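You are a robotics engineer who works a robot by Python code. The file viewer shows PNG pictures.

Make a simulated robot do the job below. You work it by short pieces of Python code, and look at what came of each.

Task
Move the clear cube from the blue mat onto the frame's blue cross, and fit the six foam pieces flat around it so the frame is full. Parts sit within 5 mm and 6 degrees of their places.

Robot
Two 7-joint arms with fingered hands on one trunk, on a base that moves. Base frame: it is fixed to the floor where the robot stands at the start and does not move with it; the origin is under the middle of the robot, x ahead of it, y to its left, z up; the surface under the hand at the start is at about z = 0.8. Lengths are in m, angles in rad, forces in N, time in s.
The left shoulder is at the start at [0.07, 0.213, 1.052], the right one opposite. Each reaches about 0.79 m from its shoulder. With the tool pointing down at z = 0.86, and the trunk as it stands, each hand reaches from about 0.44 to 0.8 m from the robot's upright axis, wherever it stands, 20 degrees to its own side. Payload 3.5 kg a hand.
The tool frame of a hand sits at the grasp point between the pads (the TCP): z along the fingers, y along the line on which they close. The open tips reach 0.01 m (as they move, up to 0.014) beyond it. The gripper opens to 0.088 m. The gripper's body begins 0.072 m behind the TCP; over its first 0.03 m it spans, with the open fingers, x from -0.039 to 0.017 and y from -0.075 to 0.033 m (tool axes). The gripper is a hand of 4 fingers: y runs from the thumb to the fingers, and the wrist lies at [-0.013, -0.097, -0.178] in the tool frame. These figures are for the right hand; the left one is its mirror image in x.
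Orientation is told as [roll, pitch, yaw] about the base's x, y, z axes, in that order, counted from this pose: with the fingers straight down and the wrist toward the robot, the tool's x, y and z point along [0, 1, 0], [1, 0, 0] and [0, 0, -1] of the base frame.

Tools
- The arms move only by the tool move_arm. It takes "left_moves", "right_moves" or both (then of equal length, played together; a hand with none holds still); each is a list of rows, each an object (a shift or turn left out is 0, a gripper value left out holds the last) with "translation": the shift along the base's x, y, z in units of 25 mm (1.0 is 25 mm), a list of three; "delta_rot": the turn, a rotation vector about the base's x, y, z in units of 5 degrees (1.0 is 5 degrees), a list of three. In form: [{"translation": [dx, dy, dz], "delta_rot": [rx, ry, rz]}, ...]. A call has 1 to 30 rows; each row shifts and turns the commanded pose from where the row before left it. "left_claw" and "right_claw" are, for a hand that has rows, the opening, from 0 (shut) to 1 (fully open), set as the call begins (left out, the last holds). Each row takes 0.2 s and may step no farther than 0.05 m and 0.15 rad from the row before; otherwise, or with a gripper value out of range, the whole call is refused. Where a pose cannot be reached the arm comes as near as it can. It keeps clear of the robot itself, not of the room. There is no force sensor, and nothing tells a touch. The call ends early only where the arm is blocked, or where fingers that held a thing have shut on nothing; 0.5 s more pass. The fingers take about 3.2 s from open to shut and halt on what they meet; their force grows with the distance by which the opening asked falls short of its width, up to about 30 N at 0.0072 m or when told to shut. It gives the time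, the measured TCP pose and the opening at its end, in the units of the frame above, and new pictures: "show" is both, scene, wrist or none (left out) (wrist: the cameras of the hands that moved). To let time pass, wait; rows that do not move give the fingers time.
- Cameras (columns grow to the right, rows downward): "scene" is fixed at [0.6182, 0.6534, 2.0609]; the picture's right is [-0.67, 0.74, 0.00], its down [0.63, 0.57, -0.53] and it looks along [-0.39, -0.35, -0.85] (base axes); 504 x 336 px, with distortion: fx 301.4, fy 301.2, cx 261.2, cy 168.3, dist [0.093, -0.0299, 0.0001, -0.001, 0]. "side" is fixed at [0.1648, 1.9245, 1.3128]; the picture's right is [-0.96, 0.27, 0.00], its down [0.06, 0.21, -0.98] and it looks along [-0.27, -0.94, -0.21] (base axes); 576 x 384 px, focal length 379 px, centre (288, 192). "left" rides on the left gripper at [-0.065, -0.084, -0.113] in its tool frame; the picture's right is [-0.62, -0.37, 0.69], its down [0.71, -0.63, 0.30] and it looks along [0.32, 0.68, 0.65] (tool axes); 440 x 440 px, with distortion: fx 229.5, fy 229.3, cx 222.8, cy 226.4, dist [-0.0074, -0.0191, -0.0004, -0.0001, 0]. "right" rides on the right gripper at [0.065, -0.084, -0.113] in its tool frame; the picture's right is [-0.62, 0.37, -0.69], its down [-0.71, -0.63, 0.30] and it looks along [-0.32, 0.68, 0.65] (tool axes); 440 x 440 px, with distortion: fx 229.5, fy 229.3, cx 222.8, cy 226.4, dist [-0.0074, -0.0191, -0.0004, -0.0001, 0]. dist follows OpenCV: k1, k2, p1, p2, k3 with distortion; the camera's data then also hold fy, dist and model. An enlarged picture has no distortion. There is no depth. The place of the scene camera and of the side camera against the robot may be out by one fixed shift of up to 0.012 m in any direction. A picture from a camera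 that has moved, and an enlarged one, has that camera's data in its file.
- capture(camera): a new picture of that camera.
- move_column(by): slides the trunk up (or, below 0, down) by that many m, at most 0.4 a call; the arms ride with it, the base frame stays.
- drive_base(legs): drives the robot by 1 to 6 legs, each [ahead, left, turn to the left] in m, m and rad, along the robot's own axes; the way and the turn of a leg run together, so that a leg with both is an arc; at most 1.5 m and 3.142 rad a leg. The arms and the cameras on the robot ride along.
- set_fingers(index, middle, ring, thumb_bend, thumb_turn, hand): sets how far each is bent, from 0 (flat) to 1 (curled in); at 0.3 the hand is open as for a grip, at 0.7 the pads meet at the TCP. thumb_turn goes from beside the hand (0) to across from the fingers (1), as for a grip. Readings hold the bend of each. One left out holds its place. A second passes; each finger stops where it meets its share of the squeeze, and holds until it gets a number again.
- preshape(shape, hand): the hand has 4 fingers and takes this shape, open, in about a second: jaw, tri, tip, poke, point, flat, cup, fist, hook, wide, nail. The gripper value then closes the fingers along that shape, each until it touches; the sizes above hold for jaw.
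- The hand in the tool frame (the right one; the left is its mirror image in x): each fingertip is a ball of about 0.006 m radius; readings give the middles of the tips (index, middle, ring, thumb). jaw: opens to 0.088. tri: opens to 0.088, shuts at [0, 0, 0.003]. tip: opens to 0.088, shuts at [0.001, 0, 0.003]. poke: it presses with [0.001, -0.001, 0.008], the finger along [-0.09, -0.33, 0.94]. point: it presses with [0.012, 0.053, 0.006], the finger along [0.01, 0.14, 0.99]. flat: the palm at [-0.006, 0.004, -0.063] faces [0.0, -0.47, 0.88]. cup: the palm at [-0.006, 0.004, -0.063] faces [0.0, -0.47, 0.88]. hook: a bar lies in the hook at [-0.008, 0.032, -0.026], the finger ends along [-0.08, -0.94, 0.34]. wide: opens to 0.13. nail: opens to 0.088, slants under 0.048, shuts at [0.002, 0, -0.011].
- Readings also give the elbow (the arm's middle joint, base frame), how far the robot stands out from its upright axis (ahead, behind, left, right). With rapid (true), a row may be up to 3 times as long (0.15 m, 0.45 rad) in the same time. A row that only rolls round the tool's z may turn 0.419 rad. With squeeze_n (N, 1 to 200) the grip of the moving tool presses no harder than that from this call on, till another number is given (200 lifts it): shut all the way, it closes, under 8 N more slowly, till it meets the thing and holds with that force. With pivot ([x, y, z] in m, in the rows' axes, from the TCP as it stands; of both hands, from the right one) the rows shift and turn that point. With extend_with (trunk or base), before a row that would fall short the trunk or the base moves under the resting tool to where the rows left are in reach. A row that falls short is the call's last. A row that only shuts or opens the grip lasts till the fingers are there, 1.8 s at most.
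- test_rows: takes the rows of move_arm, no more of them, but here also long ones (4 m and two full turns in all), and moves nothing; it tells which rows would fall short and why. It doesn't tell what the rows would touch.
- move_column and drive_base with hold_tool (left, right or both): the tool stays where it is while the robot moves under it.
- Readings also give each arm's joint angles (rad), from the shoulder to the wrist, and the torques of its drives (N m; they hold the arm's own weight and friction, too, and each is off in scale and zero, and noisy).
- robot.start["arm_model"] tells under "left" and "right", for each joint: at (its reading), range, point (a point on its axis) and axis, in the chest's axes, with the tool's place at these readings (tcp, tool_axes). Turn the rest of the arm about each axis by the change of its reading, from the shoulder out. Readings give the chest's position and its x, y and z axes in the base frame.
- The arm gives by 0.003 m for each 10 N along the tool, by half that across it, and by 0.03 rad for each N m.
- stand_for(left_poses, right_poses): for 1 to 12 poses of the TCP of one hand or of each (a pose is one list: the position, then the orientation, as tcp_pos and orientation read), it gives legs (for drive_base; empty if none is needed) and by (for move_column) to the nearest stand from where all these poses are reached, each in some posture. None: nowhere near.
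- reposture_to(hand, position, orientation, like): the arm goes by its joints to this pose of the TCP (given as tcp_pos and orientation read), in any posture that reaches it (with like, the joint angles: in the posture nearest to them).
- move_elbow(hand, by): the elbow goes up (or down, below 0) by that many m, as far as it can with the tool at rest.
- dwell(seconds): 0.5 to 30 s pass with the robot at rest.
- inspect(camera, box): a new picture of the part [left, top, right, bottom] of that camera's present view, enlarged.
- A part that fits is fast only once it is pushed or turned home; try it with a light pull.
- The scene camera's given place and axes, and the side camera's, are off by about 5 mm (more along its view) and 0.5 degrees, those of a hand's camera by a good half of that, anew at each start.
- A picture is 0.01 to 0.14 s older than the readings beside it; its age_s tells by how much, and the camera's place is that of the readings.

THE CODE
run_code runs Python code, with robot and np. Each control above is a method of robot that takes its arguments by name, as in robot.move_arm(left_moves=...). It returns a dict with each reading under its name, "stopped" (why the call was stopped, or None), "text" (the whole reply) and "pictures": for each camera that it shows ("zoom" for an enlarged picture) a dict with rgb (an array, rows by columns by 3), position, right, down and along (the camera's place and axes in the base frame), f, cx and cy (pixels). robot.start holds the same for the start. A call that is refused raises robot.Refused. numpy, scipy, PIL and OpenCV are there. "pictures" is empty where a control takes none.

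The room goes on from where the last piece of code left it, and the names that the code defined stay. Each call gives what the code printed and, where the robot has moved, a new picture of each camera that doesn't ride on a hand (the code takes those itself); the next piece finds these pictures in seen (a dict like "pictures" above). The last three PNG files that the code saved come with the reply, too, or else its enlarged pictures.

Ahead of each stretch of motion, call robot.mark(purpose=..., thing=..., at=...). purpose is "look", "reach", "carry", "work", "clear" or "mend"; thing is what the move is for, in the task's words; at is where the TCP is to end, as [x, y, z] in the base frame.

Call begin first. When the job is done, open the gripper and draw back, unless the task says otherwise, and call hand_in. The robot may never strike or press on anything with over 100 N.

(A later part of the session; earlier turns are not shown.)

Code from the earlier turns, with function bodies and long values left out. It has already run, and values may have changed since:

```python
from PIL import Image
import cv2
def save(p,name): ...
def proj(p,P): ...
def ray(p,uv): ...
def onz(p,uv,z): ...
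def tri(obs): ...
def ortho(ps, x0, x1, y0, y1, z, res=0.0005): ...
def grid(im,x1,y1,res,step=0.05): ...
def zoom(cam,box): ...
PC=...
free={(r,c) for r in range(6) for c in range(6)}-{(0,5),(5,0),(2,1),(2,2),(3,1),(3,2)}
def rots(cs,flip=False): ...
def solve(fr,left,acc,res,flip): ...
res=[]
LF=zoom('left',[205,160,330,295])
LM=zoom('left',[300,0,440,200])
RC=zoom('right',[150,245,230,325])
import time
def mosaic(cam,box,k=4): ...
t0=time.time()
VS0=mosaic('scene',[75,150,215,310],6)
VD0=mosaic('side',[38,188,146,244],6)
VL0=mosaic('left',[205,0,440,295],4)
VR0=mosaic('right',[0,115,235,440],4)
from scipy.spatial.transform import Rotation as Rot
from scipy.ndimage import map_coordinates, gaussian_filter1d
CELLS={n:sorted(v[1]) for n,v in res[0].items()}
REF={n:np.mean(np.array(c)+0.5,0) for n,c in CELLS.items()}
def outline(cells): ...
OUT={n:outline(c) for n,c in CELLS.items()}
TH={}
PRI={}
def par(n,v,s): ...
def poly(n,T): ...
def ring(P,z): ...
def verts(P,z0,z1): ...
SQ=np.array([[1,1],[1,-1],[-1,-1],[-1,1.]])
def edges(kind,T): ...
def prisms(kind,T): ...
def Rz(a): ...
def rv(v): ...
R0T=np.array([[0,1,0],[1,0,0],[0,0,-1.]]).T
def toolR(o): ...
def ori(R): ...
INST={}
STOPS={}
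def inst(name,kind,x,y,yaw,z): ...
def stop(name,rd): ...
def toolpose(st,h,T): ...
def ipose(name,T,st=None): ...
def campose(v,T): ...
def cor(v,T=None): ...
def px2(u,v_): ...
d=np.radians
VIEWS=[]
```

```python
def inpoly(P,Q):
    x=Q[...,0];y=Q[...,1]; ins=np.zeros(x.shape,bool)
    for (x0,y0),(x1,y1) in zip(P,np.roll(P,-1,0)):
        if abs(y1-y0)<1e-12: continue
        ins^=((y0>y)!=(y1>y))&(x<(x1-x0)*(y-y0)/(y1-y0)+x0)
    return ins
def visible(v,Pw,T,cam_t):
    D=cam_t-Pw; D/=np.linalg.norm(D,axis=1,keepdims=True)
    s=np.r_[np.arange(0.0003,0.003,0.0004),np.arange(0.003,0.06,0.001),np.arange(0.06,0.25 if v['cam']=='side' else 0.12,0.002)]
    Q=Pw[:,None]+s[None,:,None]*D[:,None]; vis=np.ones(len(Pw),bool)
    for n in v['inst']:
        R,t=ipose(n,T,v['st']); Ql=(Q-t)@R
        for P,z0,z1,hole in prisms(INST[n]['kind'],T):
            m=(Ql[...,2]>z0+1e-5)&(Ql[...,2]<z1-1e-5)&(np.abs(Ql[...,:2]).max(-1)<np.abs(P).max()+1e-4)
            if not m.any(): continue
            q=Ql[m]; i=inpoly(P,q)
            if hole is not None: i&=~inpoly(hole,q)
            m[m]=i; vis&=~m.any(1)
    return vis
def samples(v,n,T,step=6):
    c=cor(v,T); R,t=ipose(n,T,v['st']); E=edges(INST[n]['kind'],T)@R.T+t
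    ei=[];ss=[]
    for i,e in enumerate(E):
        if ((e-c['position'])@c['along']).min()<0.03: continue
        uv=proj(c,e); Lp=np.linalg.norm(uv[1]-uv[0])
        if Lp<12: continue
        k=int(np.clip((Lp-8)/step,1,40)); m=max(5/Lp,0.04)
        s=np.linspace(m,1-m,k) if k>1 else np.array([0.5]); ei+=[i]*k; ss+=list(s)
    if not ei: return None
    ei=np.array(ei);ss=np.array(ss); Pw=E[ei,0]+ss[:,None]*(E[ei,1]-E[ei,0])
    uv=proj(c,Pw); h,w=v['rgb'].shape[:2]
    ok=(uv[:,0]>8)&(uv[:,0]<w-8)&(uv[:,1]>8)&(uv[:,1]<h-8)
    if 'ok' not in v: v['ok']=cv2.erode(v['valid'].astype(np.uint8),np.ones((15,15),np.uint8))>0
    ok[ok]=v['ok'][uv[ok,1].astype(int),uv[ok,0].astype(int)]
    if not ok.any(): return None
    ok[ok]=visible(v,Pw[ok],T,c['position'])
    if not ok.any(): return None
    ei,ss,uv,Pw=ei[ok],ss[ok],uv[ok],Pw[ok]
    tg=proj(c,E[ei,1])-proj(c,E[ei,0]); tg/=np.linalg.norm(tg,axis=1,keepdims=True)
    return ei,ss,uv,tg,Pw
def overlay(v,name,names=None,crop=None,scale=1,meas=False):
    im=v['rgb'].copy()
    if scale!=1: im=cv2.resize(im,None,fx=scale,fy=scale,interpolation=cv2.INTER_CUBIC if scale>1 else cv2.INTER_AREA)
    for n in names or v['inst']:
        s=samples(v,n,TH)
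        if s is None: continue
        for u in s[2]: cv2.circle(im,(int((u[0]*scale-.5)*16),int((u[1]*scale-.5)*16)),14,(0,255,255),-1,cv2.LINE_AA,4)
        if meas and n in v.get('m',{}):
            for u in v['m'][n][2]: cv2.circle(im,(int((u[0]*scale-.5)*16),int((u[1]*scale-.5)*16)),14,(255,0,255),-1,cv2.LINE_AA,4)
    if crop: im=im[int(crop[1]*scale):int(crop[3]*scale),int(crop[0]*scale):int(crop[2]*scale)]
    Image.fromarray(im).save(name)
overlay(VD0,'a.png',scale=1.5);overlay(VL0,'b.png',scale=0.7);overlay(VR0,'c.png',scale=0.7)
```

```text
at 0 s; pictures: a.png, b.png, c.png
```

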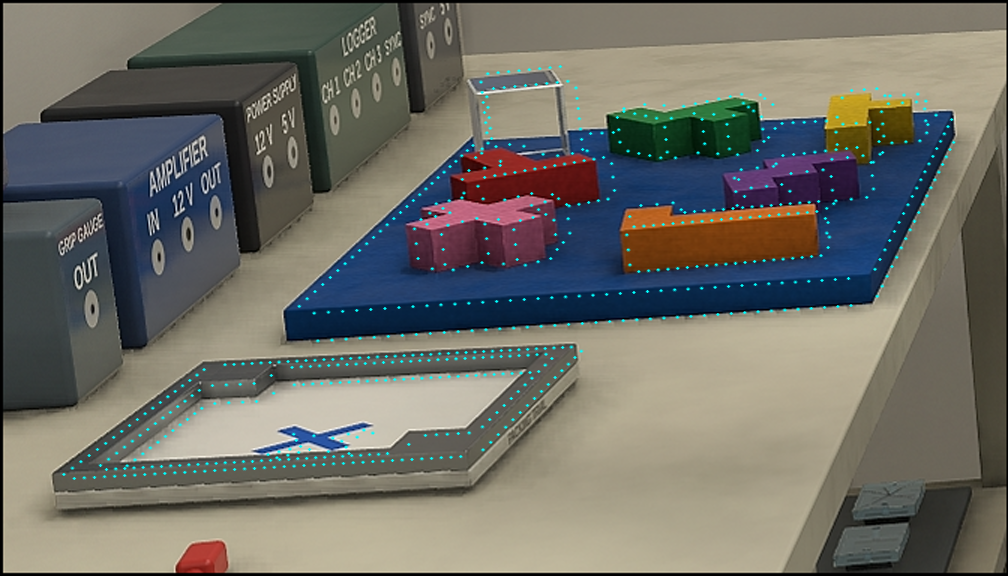

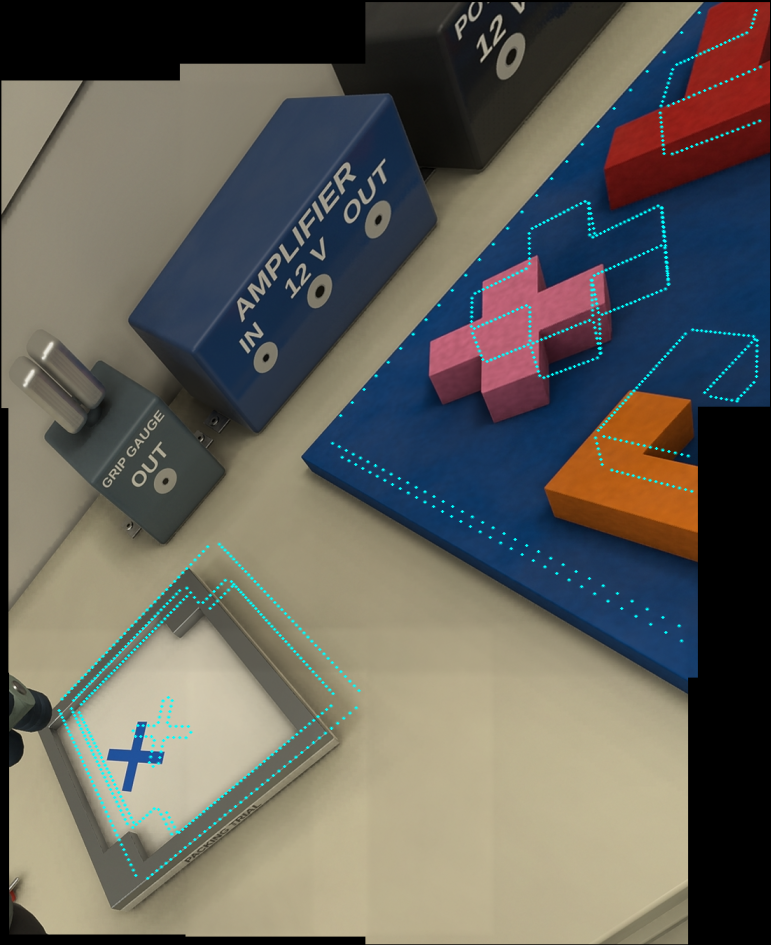

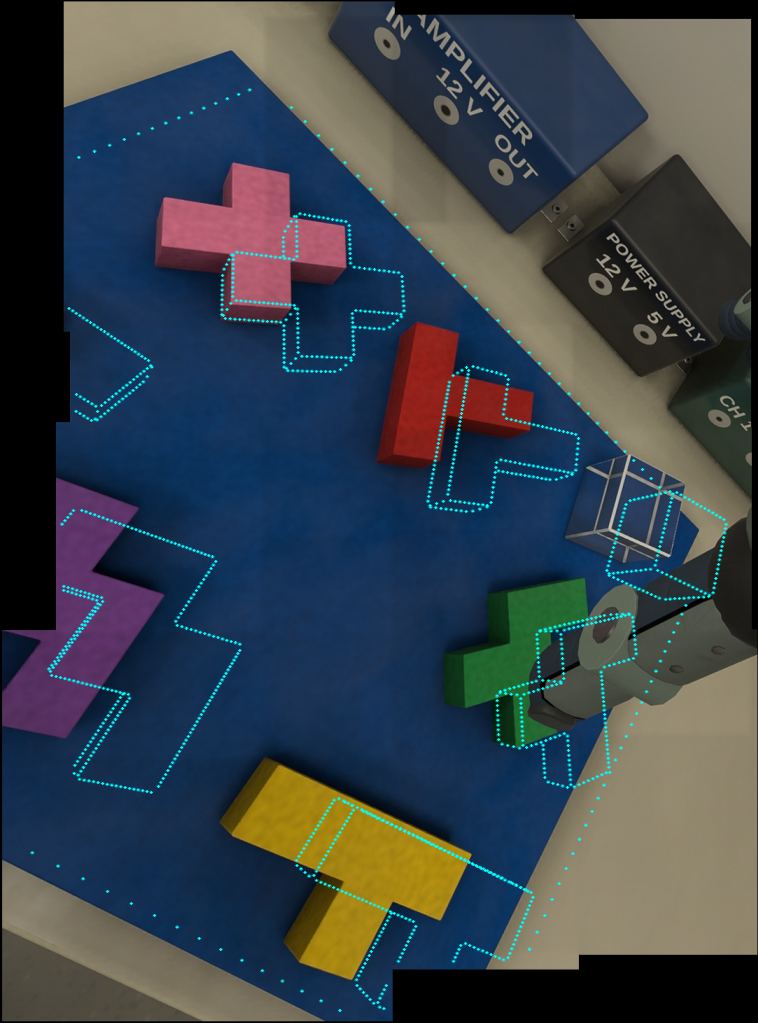

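```python
for n in INST: TH[n+'y']+=0.034
def topverts(n):
    k=INST[n]['kind']; E=edges(k,TH); z=E[:,0,2].max()
    return [i for i in range(len(E)) if abs(E[i,0,2]-z)<1e-9 and abs(E[i,1,2]-z)<1e-9],E
def addpts(v,pts,shift=np.zeros(3)):
    v['pts']=[]
    for n,us in pts.items():
        idx,E=topverts(n); R,t=ipose(n,TH,v['st']); uv=proj(cor(v),E[idx,0]@R.T+t+shift)
        for u in us:
            j=np.argmin(np.linalg.norm(uv-u,axis=1)); v['pts'].append((n,idx[j],np.array(u,float)))
addpts(VL0,{'mat':[(431,654)],'X0':[(769,365),(862,377),(688,560),(612,535)],'L0':[(779,696),(900,558),(987,571)],'T0':[(863,236),(879,183)],'frame':[(269,812),(470,1047),(160,1297)]})
addpts(VR0,{'mat':[(331,72),(998,757)],'X0':[(333,233),(493,323),(415,441),(233,282)],'T0':[(596,461),(762,561),(561,650)],'Y0':[(399,1093),(673,1220),(503,1399),(332,1194)],'W0':[(198,726),(234,850),(95,1053)],'F0':[(835,826),(725,843),(664,1010)],'C0':[(899,650),(979,691),(959,795),(871,757)]})
addpts(VD0,{'mat':[(190,208),(583,183),(636,75)]})
sm=lambda u,v_:proj(VS0,[*px2(u,v_),0.835]); sf=lambda u,v_:proj(VS0,[0.74-v_*.0003,0.33-u*.0003,0.815])
addpts(VS0,{'mat':[sm(79,70),sm(885,87),sm(871,646)],'X0':[sm(252,155),sm(354,187),sm(321,289),sm(219,257)],'T0':[sm(591,142),sm(518,298),sm(441,178)],'L0':[sm(159,378),sm(255,373),sm(225,571)],'W0':[sm(404,452),sm(486,580),sm(310,474)],'Y0':[sm(814,523),sm(618,536),sm(771,622)],'F0':[sm(775,268),sm(835,408),sm(701,401)],'frame':[sf(175,91),sf(742,140),sf(690,704),sf(123,653)]},np.array([0,-0.034,0]))
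class Rec(dict):
    def __init__(s,*a): super().__init__(*a); s.used=set()
    def __getitem__(s,k): s.used.add(k); return dict.__getitem__(s,k)
def block_res(v,n,T,mode):
    Rc,tc=campose(v,T); R,t=ipose(n,T,v['st']); E=edges(INST[n]['kind'],T)@(R.T@Rc)+(t-tc)@Rc
    if mode=='pts':
        pp=[q for q in v['pts'] if q[0]==n]; P=E[[q[1] for q in pp],0]
        return ((P[:,:2]/P[:,2:]*v['f']+[v['cx'],v['cy']]-np.array([q[2] for q in pp]))/1.5).ravel()
    ei,w,uv=v['m'][n]; N=np.cross(E[ei,0],E[ei,1]); N/=np.linalg.norm(N[:,:2],axis=1,keepdims=True)
    return (N[:,0]*(uv[:,0]-v['cx'])+N[:,1]*(uv[:,1]-v['cy'])+N[:,2]*v['f'])
SD={}
def fit(views,mode='edge',free=None,it=5,c=1.0,verbose=False):
    blocks=[]
    for v in views:
        ns={q[0] for q in v.get('pts',[])} if mode=='pts' else [n for n in v.get('m',{}) if n in v['inst']]
        for n in ns:
            T=Rec(TH); block_res(v,n,T,mode); blocks.append((v,n,[k for k in T.used if free is None or free(k)]))
    keys=sorted({k for b in blocks for k in b[2]}); ix={k:i for i,k in enumerate(keys)}
    for _ in range(it):
        H=np.diag([1/PRI[k][1]**2 for k in keys]); g=np.array([(TH[k]-PRI[k][0])/PRI[k][1]**2 for k in keys]); st={}
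        for v,n,ks in blocks:
            r=block_res(v,n,TH,mode); st.setdefault((v['st'],v['cam']),[]).append('%s:%d/%.2f'%(n,len(r),np.median(np.abs(r))))
            if not ks: continue
            J=np.zeros((len(r),len(ks)))
            for j,k in enumerate(ks):
                o=TH[k]; TH[k]=o+1e-6; J[:,j]=(block_res(v,n,TH,mode)-r)/1e-6; TH[k]=o
            w=np.ones(len(r)) if mode=='pts' else v['m'][n][1]/(1+(r/c)**2)**(2 if c<=2 else 1)
            ii=[ix[k] for k in ks]; H[np.ix_(ii,ii)]+=J.T@(J*w[:,None]); g[ii]+=J.T@(w*r)
        dx=-np.linalg.solve(H,g)
        for k in keys: TH[k]+=dx[ix[k]]
    Cv=np.linalg.inv(H)
    for k in keys: SD[k]=np.sqrt(Cv[ix[k],ix[k]])
    if verbose:
        for k,s_ in st.items(): print(k,' '.join(s_))
def show(ks): print('  '.join('%s=%.2f±%.2f'%(k,TH[k]*1000,SD.get(k,0)*1000) for k in ks))
def showi(ns):
    for n in ns: print(n,'x %.4f y %.4f yaw %.2f'%(TH[n+'x'],TH[n+'y'],np.degrees(TH[n+'a'])))
GEO=['p','g','h','gC','hC','zt','zm','zf','zw','gi','fo','mx','my','cl','cw']
def measure(v,rng=6,names=None):
    if 'imf' not in v: v['imf']=cv2.GaussianBlur(v['rgb'],(0,0),0.7)
    v.setdefault('m',{})
    for n in names or v['inst']:
        v['m'].pop(n,None)
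        if n in v.get('skip',()): continue
        s=samples(v,n,TH)
        if s is None: continue
        ei,ss,uv,tg,Pw=s; nr=np.c_[-tg[:,1],tg[:,0]]
        a=np.arange(-rng-2,rng+2.01,0.25); b=np.arange(-2.5,2.6,1)
        Q=(uv[:,None,None]+a[None,:,None,None]*nr[:,None,None]+b[None,None,:,None]*tg[:,None,None]-0.5)
        pr=np.stack([map_coordinates(v['imf'][...,ch],[Q[...,1],Q[...,0]],order=1,mode='nearest',output=float) for ch in range(3)],-1).mean(2)
        G=np.linalg.norm(gaussian_filter1d(pr,2.5,axis=1,order=1),axis=2)*4
        loc=(G>=np.roll(G,1,1))&(G>=np.roll(G,-1,1))&(np.abs(a)<=rng)
        sc=np.where(loc,G*np.exp(-0.5*(a/(rng*0.9))**2),0); j=sc.argmax(1); i=np.arange(len(j)); j=np.clip(j,1,len(a)-2)
        g0,g1,g2=G[i,j-1],G[i,j],G[i,j+1]; off=a[j]+0.25*0.5*(g0-g2)/np.minimum(g0-2*g1+g2,-1e-9)
        ok=(sc.max(1)>0)&(g1>3.0)
        if 'mask' in v: ok&=~v['mask'][uv[:,1].astype(int),uv[:,0].astype(int)]
        if ok.sum()<3: continue
        ei=ei[ok]; cnt=np.bincount(ei)[ei]
        w=np.clip(g1[ok]/10,0.2,1)*np.minimum(1,4/cnt)*(0.3 if INST[n]['kind'] in('C',) else 1)
        v['m'][n]=(ei,w,(uv+off[:,None]*nr)[ok])
fit(VIEWS,'pts',verbose=True); show(GEO)
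for rng,c in ((8,4),(5,2.5),(3,1.5),(3,1.5)):
    for v in VIEWS: measure(v,rng)
    fit(VIEWS,c=c,verbose=(rng==3))
show(GEO)
for c in ('scene','side','left','right'): show([f'{c}{i}' for i in range(6)])
showi(INST)
overlay(VS0,'a.png',scale=1.3);overlay(VL0,'b.png',scale=0.9);overlay(VR0,'c.png',scale=0.8)
```

```text
('s0', 'scene') X0:8/0.20 mat:6/0.31 frame:8/0.15 F0:6/0.15 L0:6/0.40 T0:6/0.25 W0:6/0.20 Y0:6/0.15
('s0', 'side') mat:6/0.24
('s0', 'left') X0:8/0.51 frame:6/0.49 L0:6/0.12 T0:4/0.76 mat:2/0.45
('s0', 'right') X0:8/0.49 mat:4/0.39 F0:6/0.38 T0:6/0.42 C0:8/0.29 W0:6/0.36 Y0:8/0.32
p=24.09±0.18  g=0.75±0.15  h=25.32±0.92  gC=1.06±0.46  hC=47.60±4.90  zt=800.00±20.00  zm=818.16±3.01  zf=806.00±20.00  zw=820.47±3.02  gi=-0.30±2.00  fo=83.91±0.50  mx=140.36±0.77  my=200.55±1.15  cl=25.00±5.00  cw=4.00±2.00
('s0', 'scene') X0:70/0.09 T0:77/0.09 L0:85/0.15 W0:65/0.04 Y0:62/0.15 F0:64/0.11 C0:63/0.40 frame:419/0.72 mat:199/0.19
('s0', 'side') X0:52/0.26 T0:39/0.14 L0:68/0.19 W0:36/0.20 Y0:28/0.11 F0:44/0.10 C0:34/0.58 frame:256/0.24 mat:155/0.28
('s0', 'left') X0:218/0.32 T0:119/0.26 L0:130/0.11 frame:400/0.59 mat:98/0.33
('s0', 'right') X0:215/0.14 T0:173/0.08 W0:138/0.15 Y0:250/0.30 F0:176/0.28 C0:117/0.74 mat:84/0.19
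('s0', 'scene') X0:70/0.09 T0:77/0.09 L0:85/0.15 W0:65/0.05 Y0:62/0.14 F0:64/0.09 C0:63/0.27 frame:416/0.65 mat:199/0.20
('s0', 'side') X0:52/0.25 T0:39/0.15 L0:68/0.17 W0:36/0.20 Y0:28/0.10 F0:44/0.09 C0:34/0.34 frame:257/0.28 mat:155/0.31
('s0', 'left') X0:218/0.32 T0:119/0.25 L0:130/0.12 frame:404/0.56 mat:98/0.33
('s0', 'right') X0:215/0.15 T0:173/0.07 W0:138/0.15 Y0:250/0.30 F0:176/0.27 C0:117/0.61 mat:84/0.19
p=24.00±0.10  g=0.53±0.03  h=23.57±0.13  gC=1.10±0.15  hC=47.09±0.49  zt=803.30±2.55  zm=820.26±2.50  zf=810.41±2.52  zw=821.84±2.49  gi=-1.14±0.11  fo=84.00±0.36  mx=139.77±0.57  my=199.83±0.82  cl=25.02±0.27  cw=4.25±0.10
scene0=2.37±3.17  scene1=5.55±2.94  scene2=4.34±4.59  scene3=-3.63±1.59  scene4=9.63±1.94  scene5=-7.99±2.35
side0=0.04±5.63  side1=3.18±2.68  side2=-1.64±7.08  side3=1.52±0.60  side4=1.89±2.57  side5=-1.51±1.10
left0=1.20±2.05  left1=1.33±2.06  left2=0.89±2.03  left3=-0.71±2.35  left4=-0.59±1.98  left5=0.63±2.21
right0=3.26±2.14  right1=0.35±2.19  right2=-0.40±2.12  right3=-3.19±2.40  right4=-5.16±2.08  right5=-0.23±2.22
X0 x 0.6039 y -0.0510 yaw 45.15
T0 x 0.6101 y -0.1668 yaw 32.56
L0 x 0.4865 y -0.0102 yaw 186.11
W0 x 0.4602 y -0.1103 yaw 194.28
Y0 x 0.4375 y -0.2645 yaw 4.24
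F0 x 0.5356 y -0.2832 yaw 42.63
C0 x 0.6301 y -0.2906 yaw 17.64
frame x 0.6148 y 0.2244 yaw -5.12
mat x 0.5358 y -0.1590 yaw -1.18
at 0 s; pictures: a.png, b.png, c.png
```

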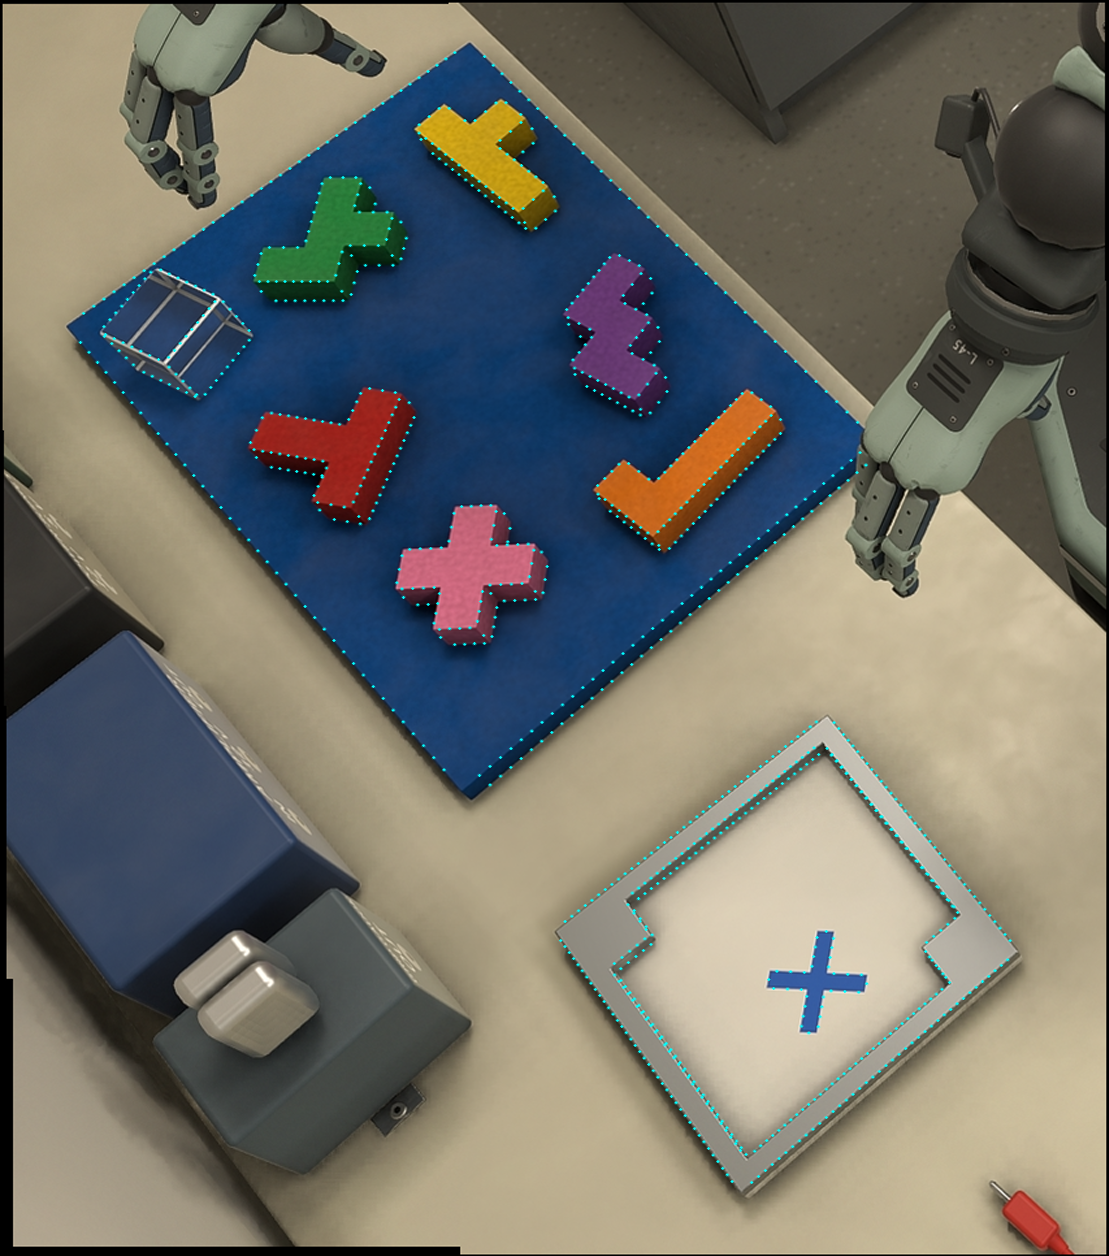

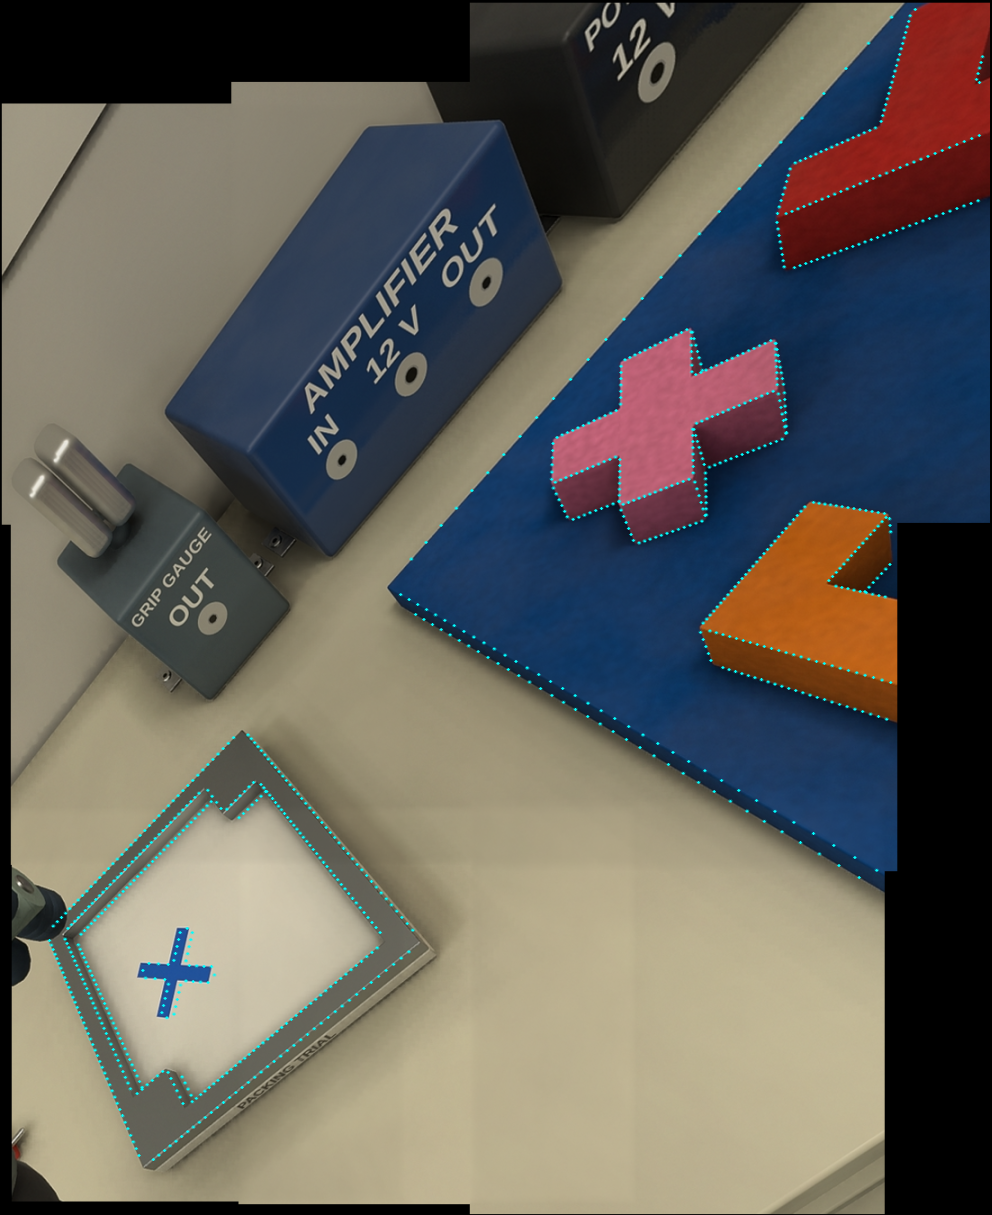

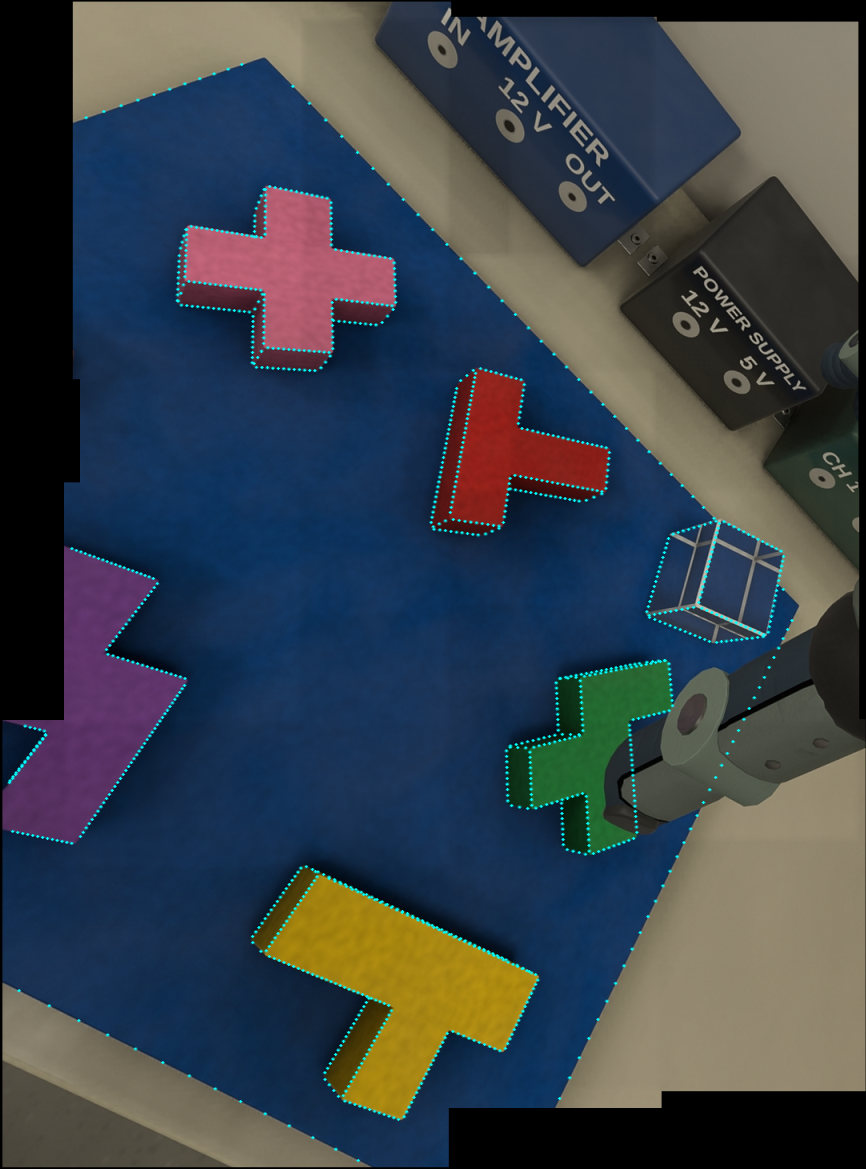

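```python
TH['zf']=TH['zw']-0.0085; TH['gi']=-0.0005
par('cx',0,0.003);par('cy',0,0.003)
_edges=edges
def edges(kind,T):
    E=_edges(kind,T)
    if kind=='frame': E[-12:]+=[T['cx'],T['cy'],0]
    return E
for rng,c in ((10,5),(6,2.5),(3,1.5),(2,1)):
    for v in VIEWS: measure(v,rng,['frame'])
    fit(VIEWS,c=c,verbose=(rng==2))
show(GEO+['cx','cy']); showi(['frame'])
overlay(VL0,'a.png',['frame'],crop=[30,790,510,1320],scale=2.2)
overlay(VS0,'b.png',['frame'],crop=[410,540,800,930],scale=2.6)
Hs=mosaic('side',[85,95,175,185],6); save(Hs,'c.png')
```

```text
('s0', 'scene') X0:70/0.09 T0:77/0.10 L0:85/0.15 W0:65/0.04 Y0:62/0.18 F0:64/0.08 C0:63/0.24 mat:199/0.20 frame:416/0.33
('s0', 'side') X0:52/0.26 T0:39/0.14 L0:68/0.16 W0:36/0.21 Y0:28/0.09 F0:44/0.11 C0:34/0.34 mat:155/0.32 frame:267/0.20
('s0', 'left') X0:218/0.32 T0:119/0.17 L0:130/0.10 mat:98/0.23 frame:429/0.25
('s0', 'right') X0:215/0.13 T0:173/0.05 W0:138/0.13 Y0:250/0.28 F0:176/0.25 C0:117/0.62 mat:84/0.16
p=24.01±0.10  g=0.54±0.03  h=23.55±0.13  gC=1.14±0.16  hC=47.09±0.51  zt=803.27±2.56  zm=820.24±2.50  zf=813.24±2.51  zw=822.15±2.49  gi=-0.99±0.11  fo=83.57±0.36  mx=139.77±0.57  my=199.87±0.82  cl=24.87±0.24  cw=4.20±0.08  cx=0.20±0.15  cy=-0.11±0.14
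frame x 0.6146 y 0.2251 yaw -5.09
at 0 s; pictures: a.png, b.png, c.png
```

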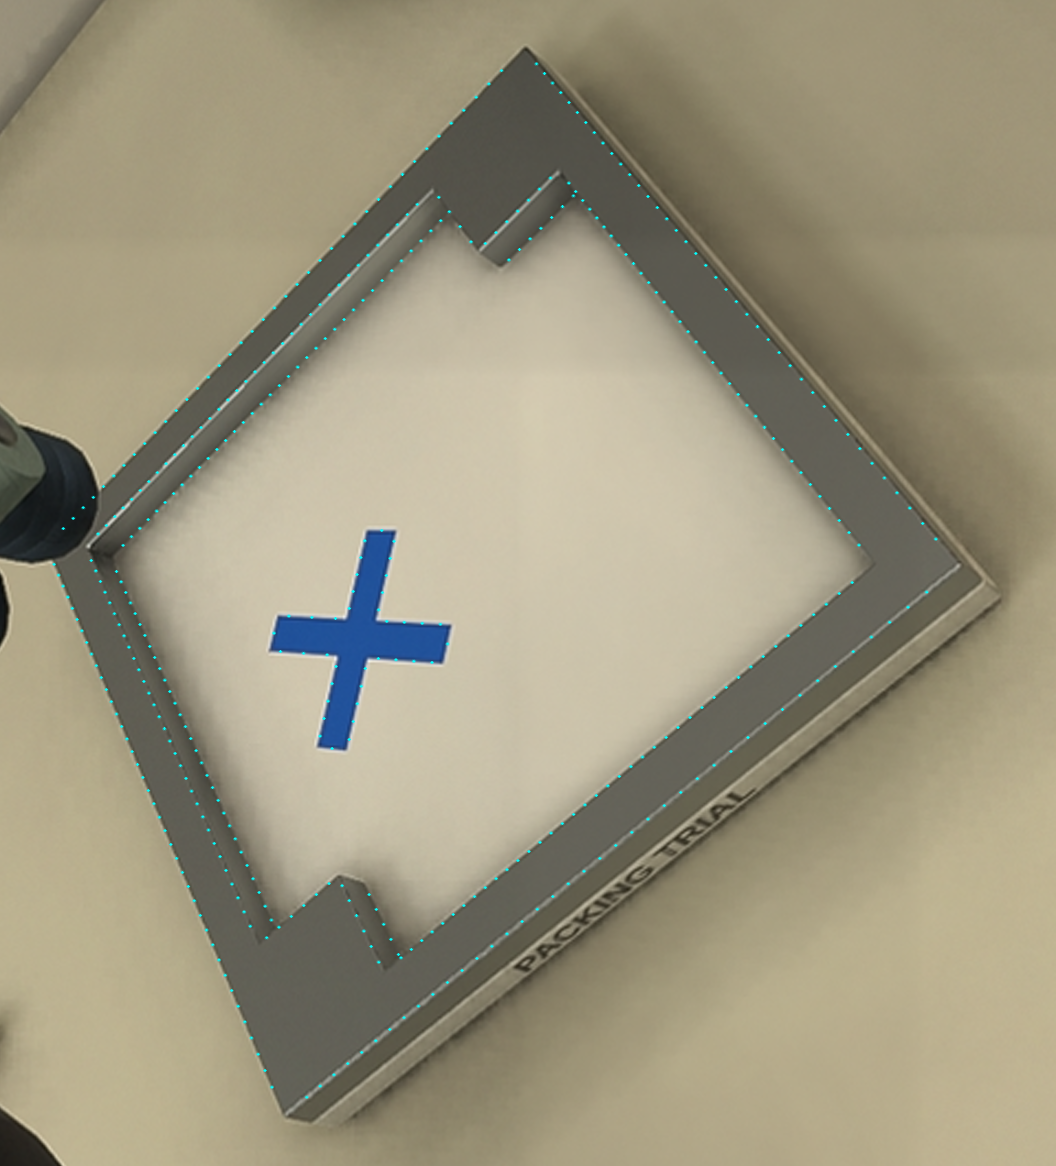

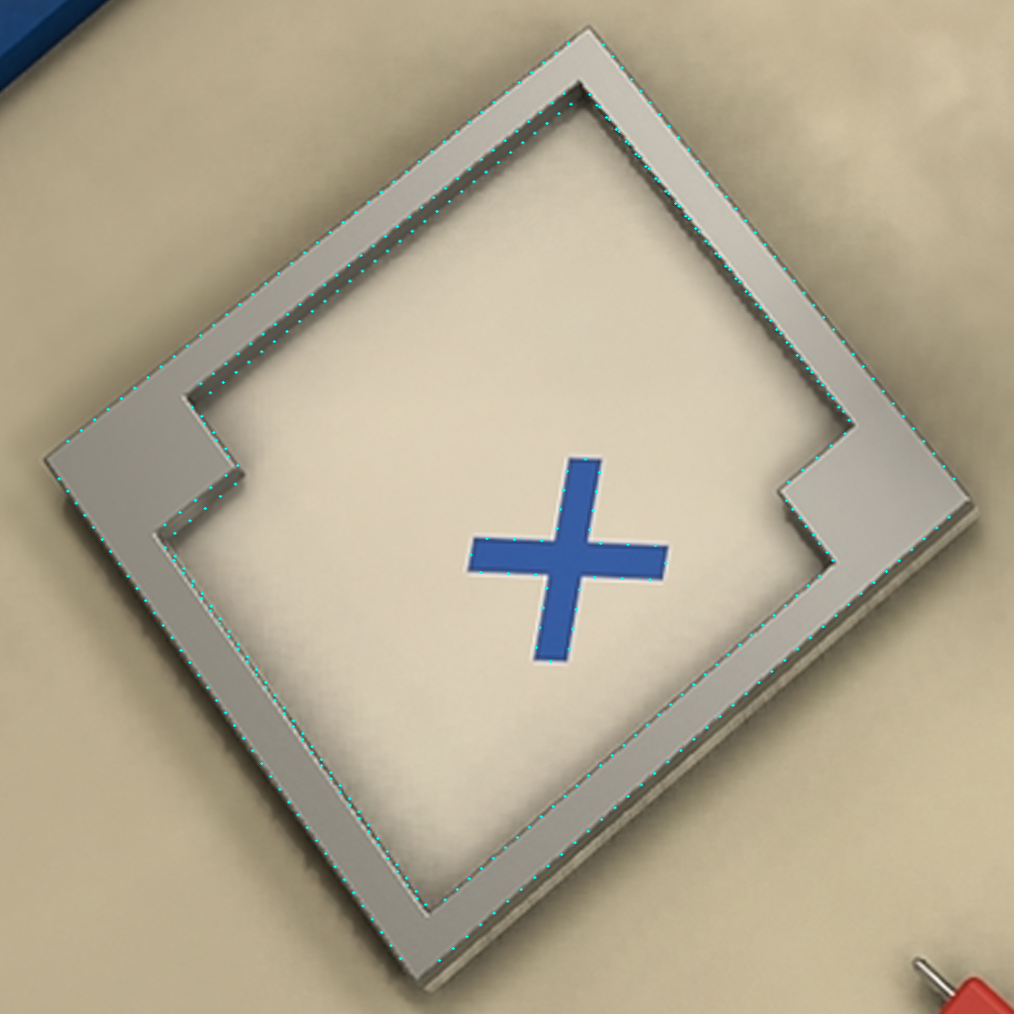

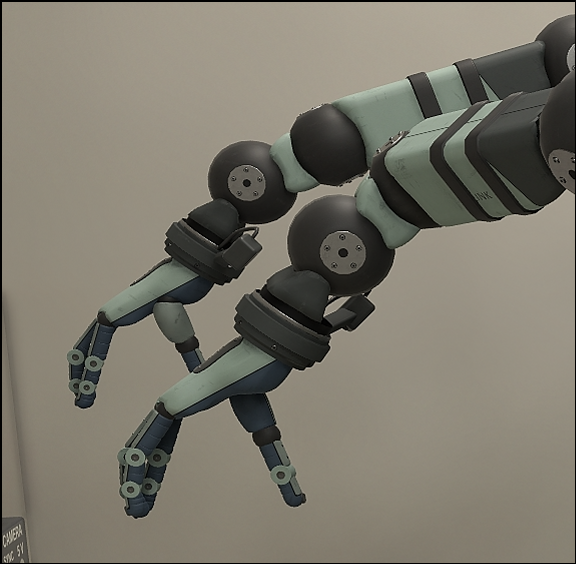

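```python
RD=robot.start
def rows_between(p0,R0,p1,R1,n):
    dv=Rot.from_matrix(R1@R0.T).as_rotvec()
    return [{'translation':list((np.array(p1)-p0)/n/0.025),'delta_rot':list(np.degrees(dv)/n/5)} for _ in range(n)]
def testpath(hand,base,wps):
    bx,by,bh=base; p=np.array(RD[hand+'_tcp_pos']); yaw=np.degrees(RD[hand+'_orientation'][2]); rows=[]
    for x,y,z,a in wps:
        q=Rz(-d(bh))@np.array([x-bx,y-by,z]); a=a-bh
        n=int(np.ceil(abs(a-yaw)/100+1e-6))
        rows+=[{'translation':list((q-p)/0.025/n),'delta_rot':[0,0,(a-yaw)/5/n]}]*n; p=q;yaw=a
    return robot.test_rows(**{hand+'_moves':rows})
for base in [(0.04,0.17,0),(0.02,0.12,15)]:
  for nm,w in {'C':[(0.63,-0.29,0.86,17.6),(0.617,0.249,0.85,-5)],
             'T':[(0.6,-0.155,0.84,32.6),(0.656,0.282,0.83,-5)],
             'TH':[(0.6,-0.175,0.84,122.6),(0.654,0.258,0.83,85)],
             'Y':[(0.43,-0.274,0.84,4),(0.661,0.209,0.83,-5)],
             'L':[(0.485,-0.005,0.84,-84),(0.578,0.168,0.83,85)],
             'W':[(0.46,-0.11,0.84,-76),(0.583,0.276,0.83,85)],
             'W2':[(0.46,-0.11,0.84,14),(0.596,0.287,0.83,175)],
             'FH':[(0.55,-0.28,0.84,132.6),(0.646,0.174,0.83,85)]}.items():
    r=testpath('right',base,w); print(base,nm,r['text'])
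```

```text
(0.04, 0.17, 0) C every row is in reach
right fingertips at the last pose, as now bent (base frame): [[0.625, 0.079, 0.849], [0.625, 0.065, 0.848], [0.624, 0.051, 0.851], [0.526, 0.083, 0.85]]
(0.04, 0.17, 0) T right hand would fall short: row 2 (row 2: joint 2 at its end (1 is at the shoulder); short by 0.009 m and 0.017 rad; another posture of the arm reaches the last pose; with extend_with the robot looks for a place from which the rows are in reach)
right fingertips at the last pose, as now bent (base frame): [[0.664, 0.112, 0.829], [0.664, 0.098, 0.828], [0.663, 0.084, 0.831], [0.565, 0.116, 0.83]]
(0.04, 0.17, 0) TH every row is in reach
right fingertips at the last pose, as now bent (base frame): [[0.612, 0.137, 0.829], [0.626, 0.137, 0.828], [0.64, 0.135, 0.831], [0.609, 0.038, 0.83]]
(0.04, 0.17, 0) Y every row is in reach
right fingertips at the last pose, as now bent (base frame): [[0.669, 0.039, 0.829], [0.669, 0.025, 0.828], [0.668, 0.011, 0.831], [0.57, 0.043, 0.83]]
(0.04, 0.17, 0) L every row is in reach
right fingertips at the last pose, as now bent (base frame): [[0.536, 0.047, 0.829], [0.55, 0.046, 0.828], [0.564, 0.045, 0.831], [0.533, -0.052, 0.83]]
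(0.04, 0.17, 0) W every row is in reach
right fingertips at the last pose, as now bent (base frame): [[0.541, 0.155, 0.829], [0.555, 0.154, 0.828], [0.569, 0.153, 0.831], [0.538, 0.056, 0.83]]
(0.04, 0.17, 0) W2 right hand would fall short: row 3 (row 3: the arm is stretched; short by 0.073 m and 0.489 rad; no clear posture reaches the last pose from here; it does with the base 0.2 m ahead and 0.0 to the left; with extend_with the robot looks for a place from which the rows are in reach)
right fingertips at the last pose, as now bent (base frame): [[0.506, 0.116, 0.829], [0.506, 0.13, 0.828], [0.507, 0.144, 0.831], [0.605, 0.112, 0.83]]
(0.04, 0.17, 0) FH every row is in reach
right fingertips at the last pose, as now bent (base frame): [[0.604, 0.053, 0.829], [0.618, 0.052, 0.828], [0.632, 0.051, 0.831], [0.601, -0.046, 0.83]]
(0.02, 0.12, 15) C every row is in reach
right fingertips at the last pose, as now bent (base frame): [[0.657, -0.042, 0.849], [0.653, -0.056, 0.848], [0.648, -0.069, 0.851], [0.562, -0.013, 0.85]]
(0.02, 0.12, 15) T every row is in reach
right fingertips at the last pose, as now bent (base frame): [[0.703, -0.021, 0.829], [0.699, -0.034, 0.828], [0.695, -0.047, 0.831], [0.608, 0.008, 0.83]]
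(0.02, 0.12, 15) TH every row is in reach
right fingertips at the last pose, as now bent (base frame): [[0.659, 0.016, 0.829], [0.673, 0.013, 0.828], [0.686, 0.008, 0.831], [0.63, -0.078, 0.83]]
(0.02, 0.12, 15) Y every row is in reach
right fingertips at the last pose, as now bent (base frame): [[0.689, -0.092, 0.829], [0.685, -0.106, 0.828], [0.68, -0.119, 0.831], [0.594, -0.063, 0.83]]
(0.02, 0.12, 15) L every row is in reach
right fingertips at the last pose, as now bent (base frame): [[0.563, -0.051, 0.829], [0.576, -0.055, 0.828], [0.589, -0.059, 0.831], [0.533, -0.146, 0.83]]
(0.02, 0.12, 15) W every row is in reach
right fingertips at the last pose, as now bent (base frame): [[0.595, 0.052, 0.829], [0.609, 0.048, 0.828], [0.622, 0.044, 0.831], [0.566, -0.043, 0.83]]
(0.02, 0.12, 15) W2 right hand would fall short: row 3 (row 3: the arm is stretched; short by 0.057 m and 0.367 rad; no clear posture reaches the last pose from here; it does with the base 0.2 m ahead and 0.0 to the left; with extend_with the robot looks for a place from which the rows are in reach)
right fingertips at the last pose, as now bent (base frame): [[0.551, 0.024, 0.829], [0.555, 0.037, 0.828], [0.56, 0.05, 0.831], [0.646, -0.005, 0.83]]
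(0.02, 0.12, 15) FH every row is in reach
right fingertips at the last pose, as now bent (base frame): [[0.63, -0.063, 0.829], [0.643, -0.066, 0.828], [0.656, -0.071, 0.831], [0.601, -0.157, 0.83]]
at 0 s; pictures: scene, side
```

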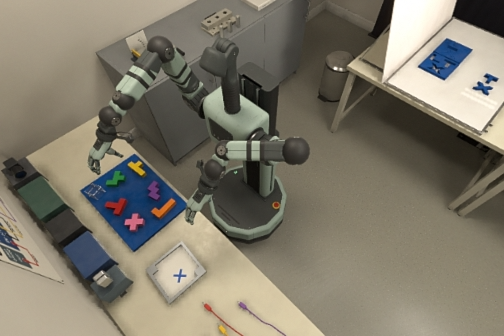

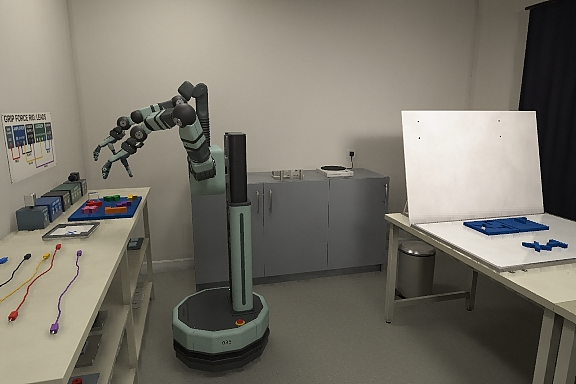

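```python
def gpt(n,r,c,name=None):
    l=np.r_[-(np.array([r,c])-REF[n])*TH['p'],0]
    R,t=ipose(name or n+'0',TH); return (R@l+t)[:2]
def fpt(r,c):
    R,t=ipose('frame',TH); return (R@np.r_[-(np.array([r,c])-3.)*TH['p'],0]+t)[:2]
seq=[('C',3,2,0,17.6),('T',1.5,1.5,90,122.6),('W',4.5,1,90,-75.7),('X',4.5,4.5,0,45),('L',3.3,5.5,90,-84),('F',1.5,5,90,132.6),('Y',0.5,2.6,0,4.2)]
for base in [(0.03,0.16,12),(0.04,0.18,10),(0.04,0.2,8)]:
    for part in (seq[:4],seq[3:]):
        w=[]
        for n,r,c,a,ap in part:
            w+=[(*gpt(n,r,c),0.84,ap),(*fpt(r,c),0.89,a-5),(*fpt(r,c),0.83,a-5)]
        try: print(base,testpath('right',base,w)['text'].split('\n')[0])
        except robot.Refused as e: print(base,e)
```

```text
(0.03, 0.16, 12) every row is in reach
(0.03, 0.16, 12) every row is in reach
(0.04, 0.18, 10) every row is in reach
(0.04, 0.18, 10) every row is in reach
(0.04, 0.2, 8) right hand would fall short: row 5 (row 5: the arm is stretched; short by 0.004 m and 0.017 rad; another posture of the arm reaches the last pose; with extend_with the robot looks for a place from which the rows are in reach)
(0.04, 0.2, 8) right hand would fall short: row 8 (row 8: joint 6 at its end (1 is at the shoulder); short by 0.012 m and 0.035 rad; another posture of the arm reaches the last pose; with extend_with the robot looks for a place from which the rows are in reach)
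at 0 s; pictures: scene, side
```

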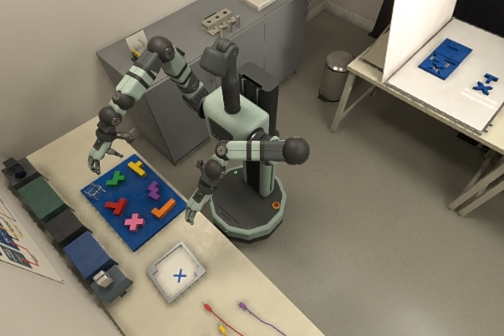

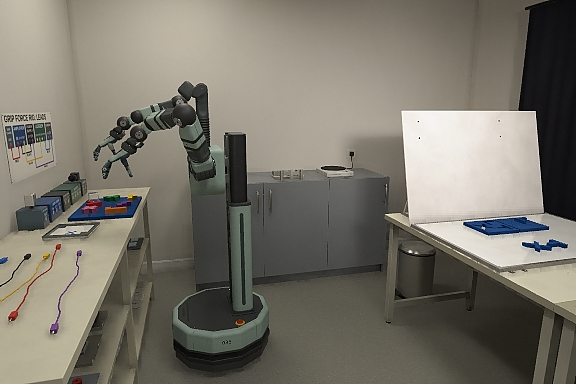

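```python
th=d(12); V=np.array([[np.sin(th),-(1-np.cos(th))],[1-np.cos(th),np.sin(th)]])/th
al=np.linalg.solve(V,[0.04,0.165])
at=Rz(th)@np.array(RD['right_tcp_pos'])+[0.04,0.165,0]
robot.mark(purpose='reach',thing='clear cube',at=[float(v) for v in at])
RD=robot.drive_base(legs=[[float(al[0]),float(al[1]),float(th)]])
RD=robot.preshape(shape='tri',hand='right'); print(RD['text'])
R1=robot.capture(camera='right')['pictures']['right']; save(R1,'a.png')
def rawuv(cam,P):
    p=robot.start['pictures'][cam] if cam in('scene','side') else robot.capture(camera=cam)['pictures'][cam]
    q=dict(p); R=np.stack([p['right'],p['down'],p['along']],1); n=[TH[f'{cam}{i}'] for i in range(6)]
    t=p['position']+R@n[:3]; R=R@rv(n[3:]); q.update(position=t,right=R[:,0],down=R[:,1],along=R[:,2])
    return proj(q,P)
def around(cam,P,rad,k=6):
    u=rawuv(cam,P); return mosaic(cam,[u[0]-rad,u[1]-rad,u[0]+rad,u[1]+rad],k)
def up(v,name,s=2): Image.fromarray(cv2.resize(v['rgb'],None,fx=s,fy=s,interpolation=cv2.INTER_CUBIC if s>1 else cv2.INTER_AREA)).save(name)
P=np.array(RD['right_tcp_pos'])+[0,0,0.04]
up(around('side',P,28),'b.png'); up(around('scene',P,25),'c.png')
```

```text
t: 2.8
left_tcp_pos: [0.4166, 0.4405, 1.0275]
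left_orientation: [-0.002, 0.002, 0.211]
left_gripper_width: 0.0878
left_shape: jaw
left_bend: [0.3, 0.3, 0.3, 0.3, 0.97]
left_fingertips: [[-0.0049, 0.0497, 0.002], [0.0084, 0.05, 0.0029], [0.0227, 0.0498, -0.0008], [-0.0001, -0.0499, 0.0007]]
left_joint angles: [2.925, 0.674, 0.796, 2.241, 1.023, -0.251, -0.147]
left_joint torques: [8.91, -4.21, 4.42, -5.71, -0.1, 0.38, 0.03]
left_elbow: [0.1005, 0.5628, 1.2835]
right_tcp_pos: [0.5979, 0.096, 1.0579]
right_orientation: [-0.002, 0.003, 0.212]
right_gripper_width: 0.0862
right_shape: tri
right_bend: [0.31, 0.3, 0.93, 0.3, 0.97]
right_fingertips: [[0.0067, 0.049, 0.0015], [-0.0071, 0.0497, 0.003], [-0.0207, -0.0052, -0.0433], [0.0008, -0.0505, 0.001]]
right_joint angles: [2.943, 0.075, 0.159, 1.817, 0.192, -0.483, -0.038]
right_joint torques: [11.35, -0.73, 0.86, -5.06, -0.02, 0.53, 0.03]
right_elbow: [0.2387, -0.0275, 1.3337]
trunk travel left (down, up): [-0.615, 0.225]
robot x, y, heading: [0.0403, 0.1584, 0.207]
stands out: [0.595, 0.265, 0.456, 0.282]
chest position: [0.0415, 0.163, 1.0509]
chest axes: [[0.978, 0.2088, -0.0022], [-0.2088, 0.978, -0.0004], [0.0021, 0.0008, 1.0]]
at 3 s; pictures: scene, side, a.png, b.png, c.png
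```

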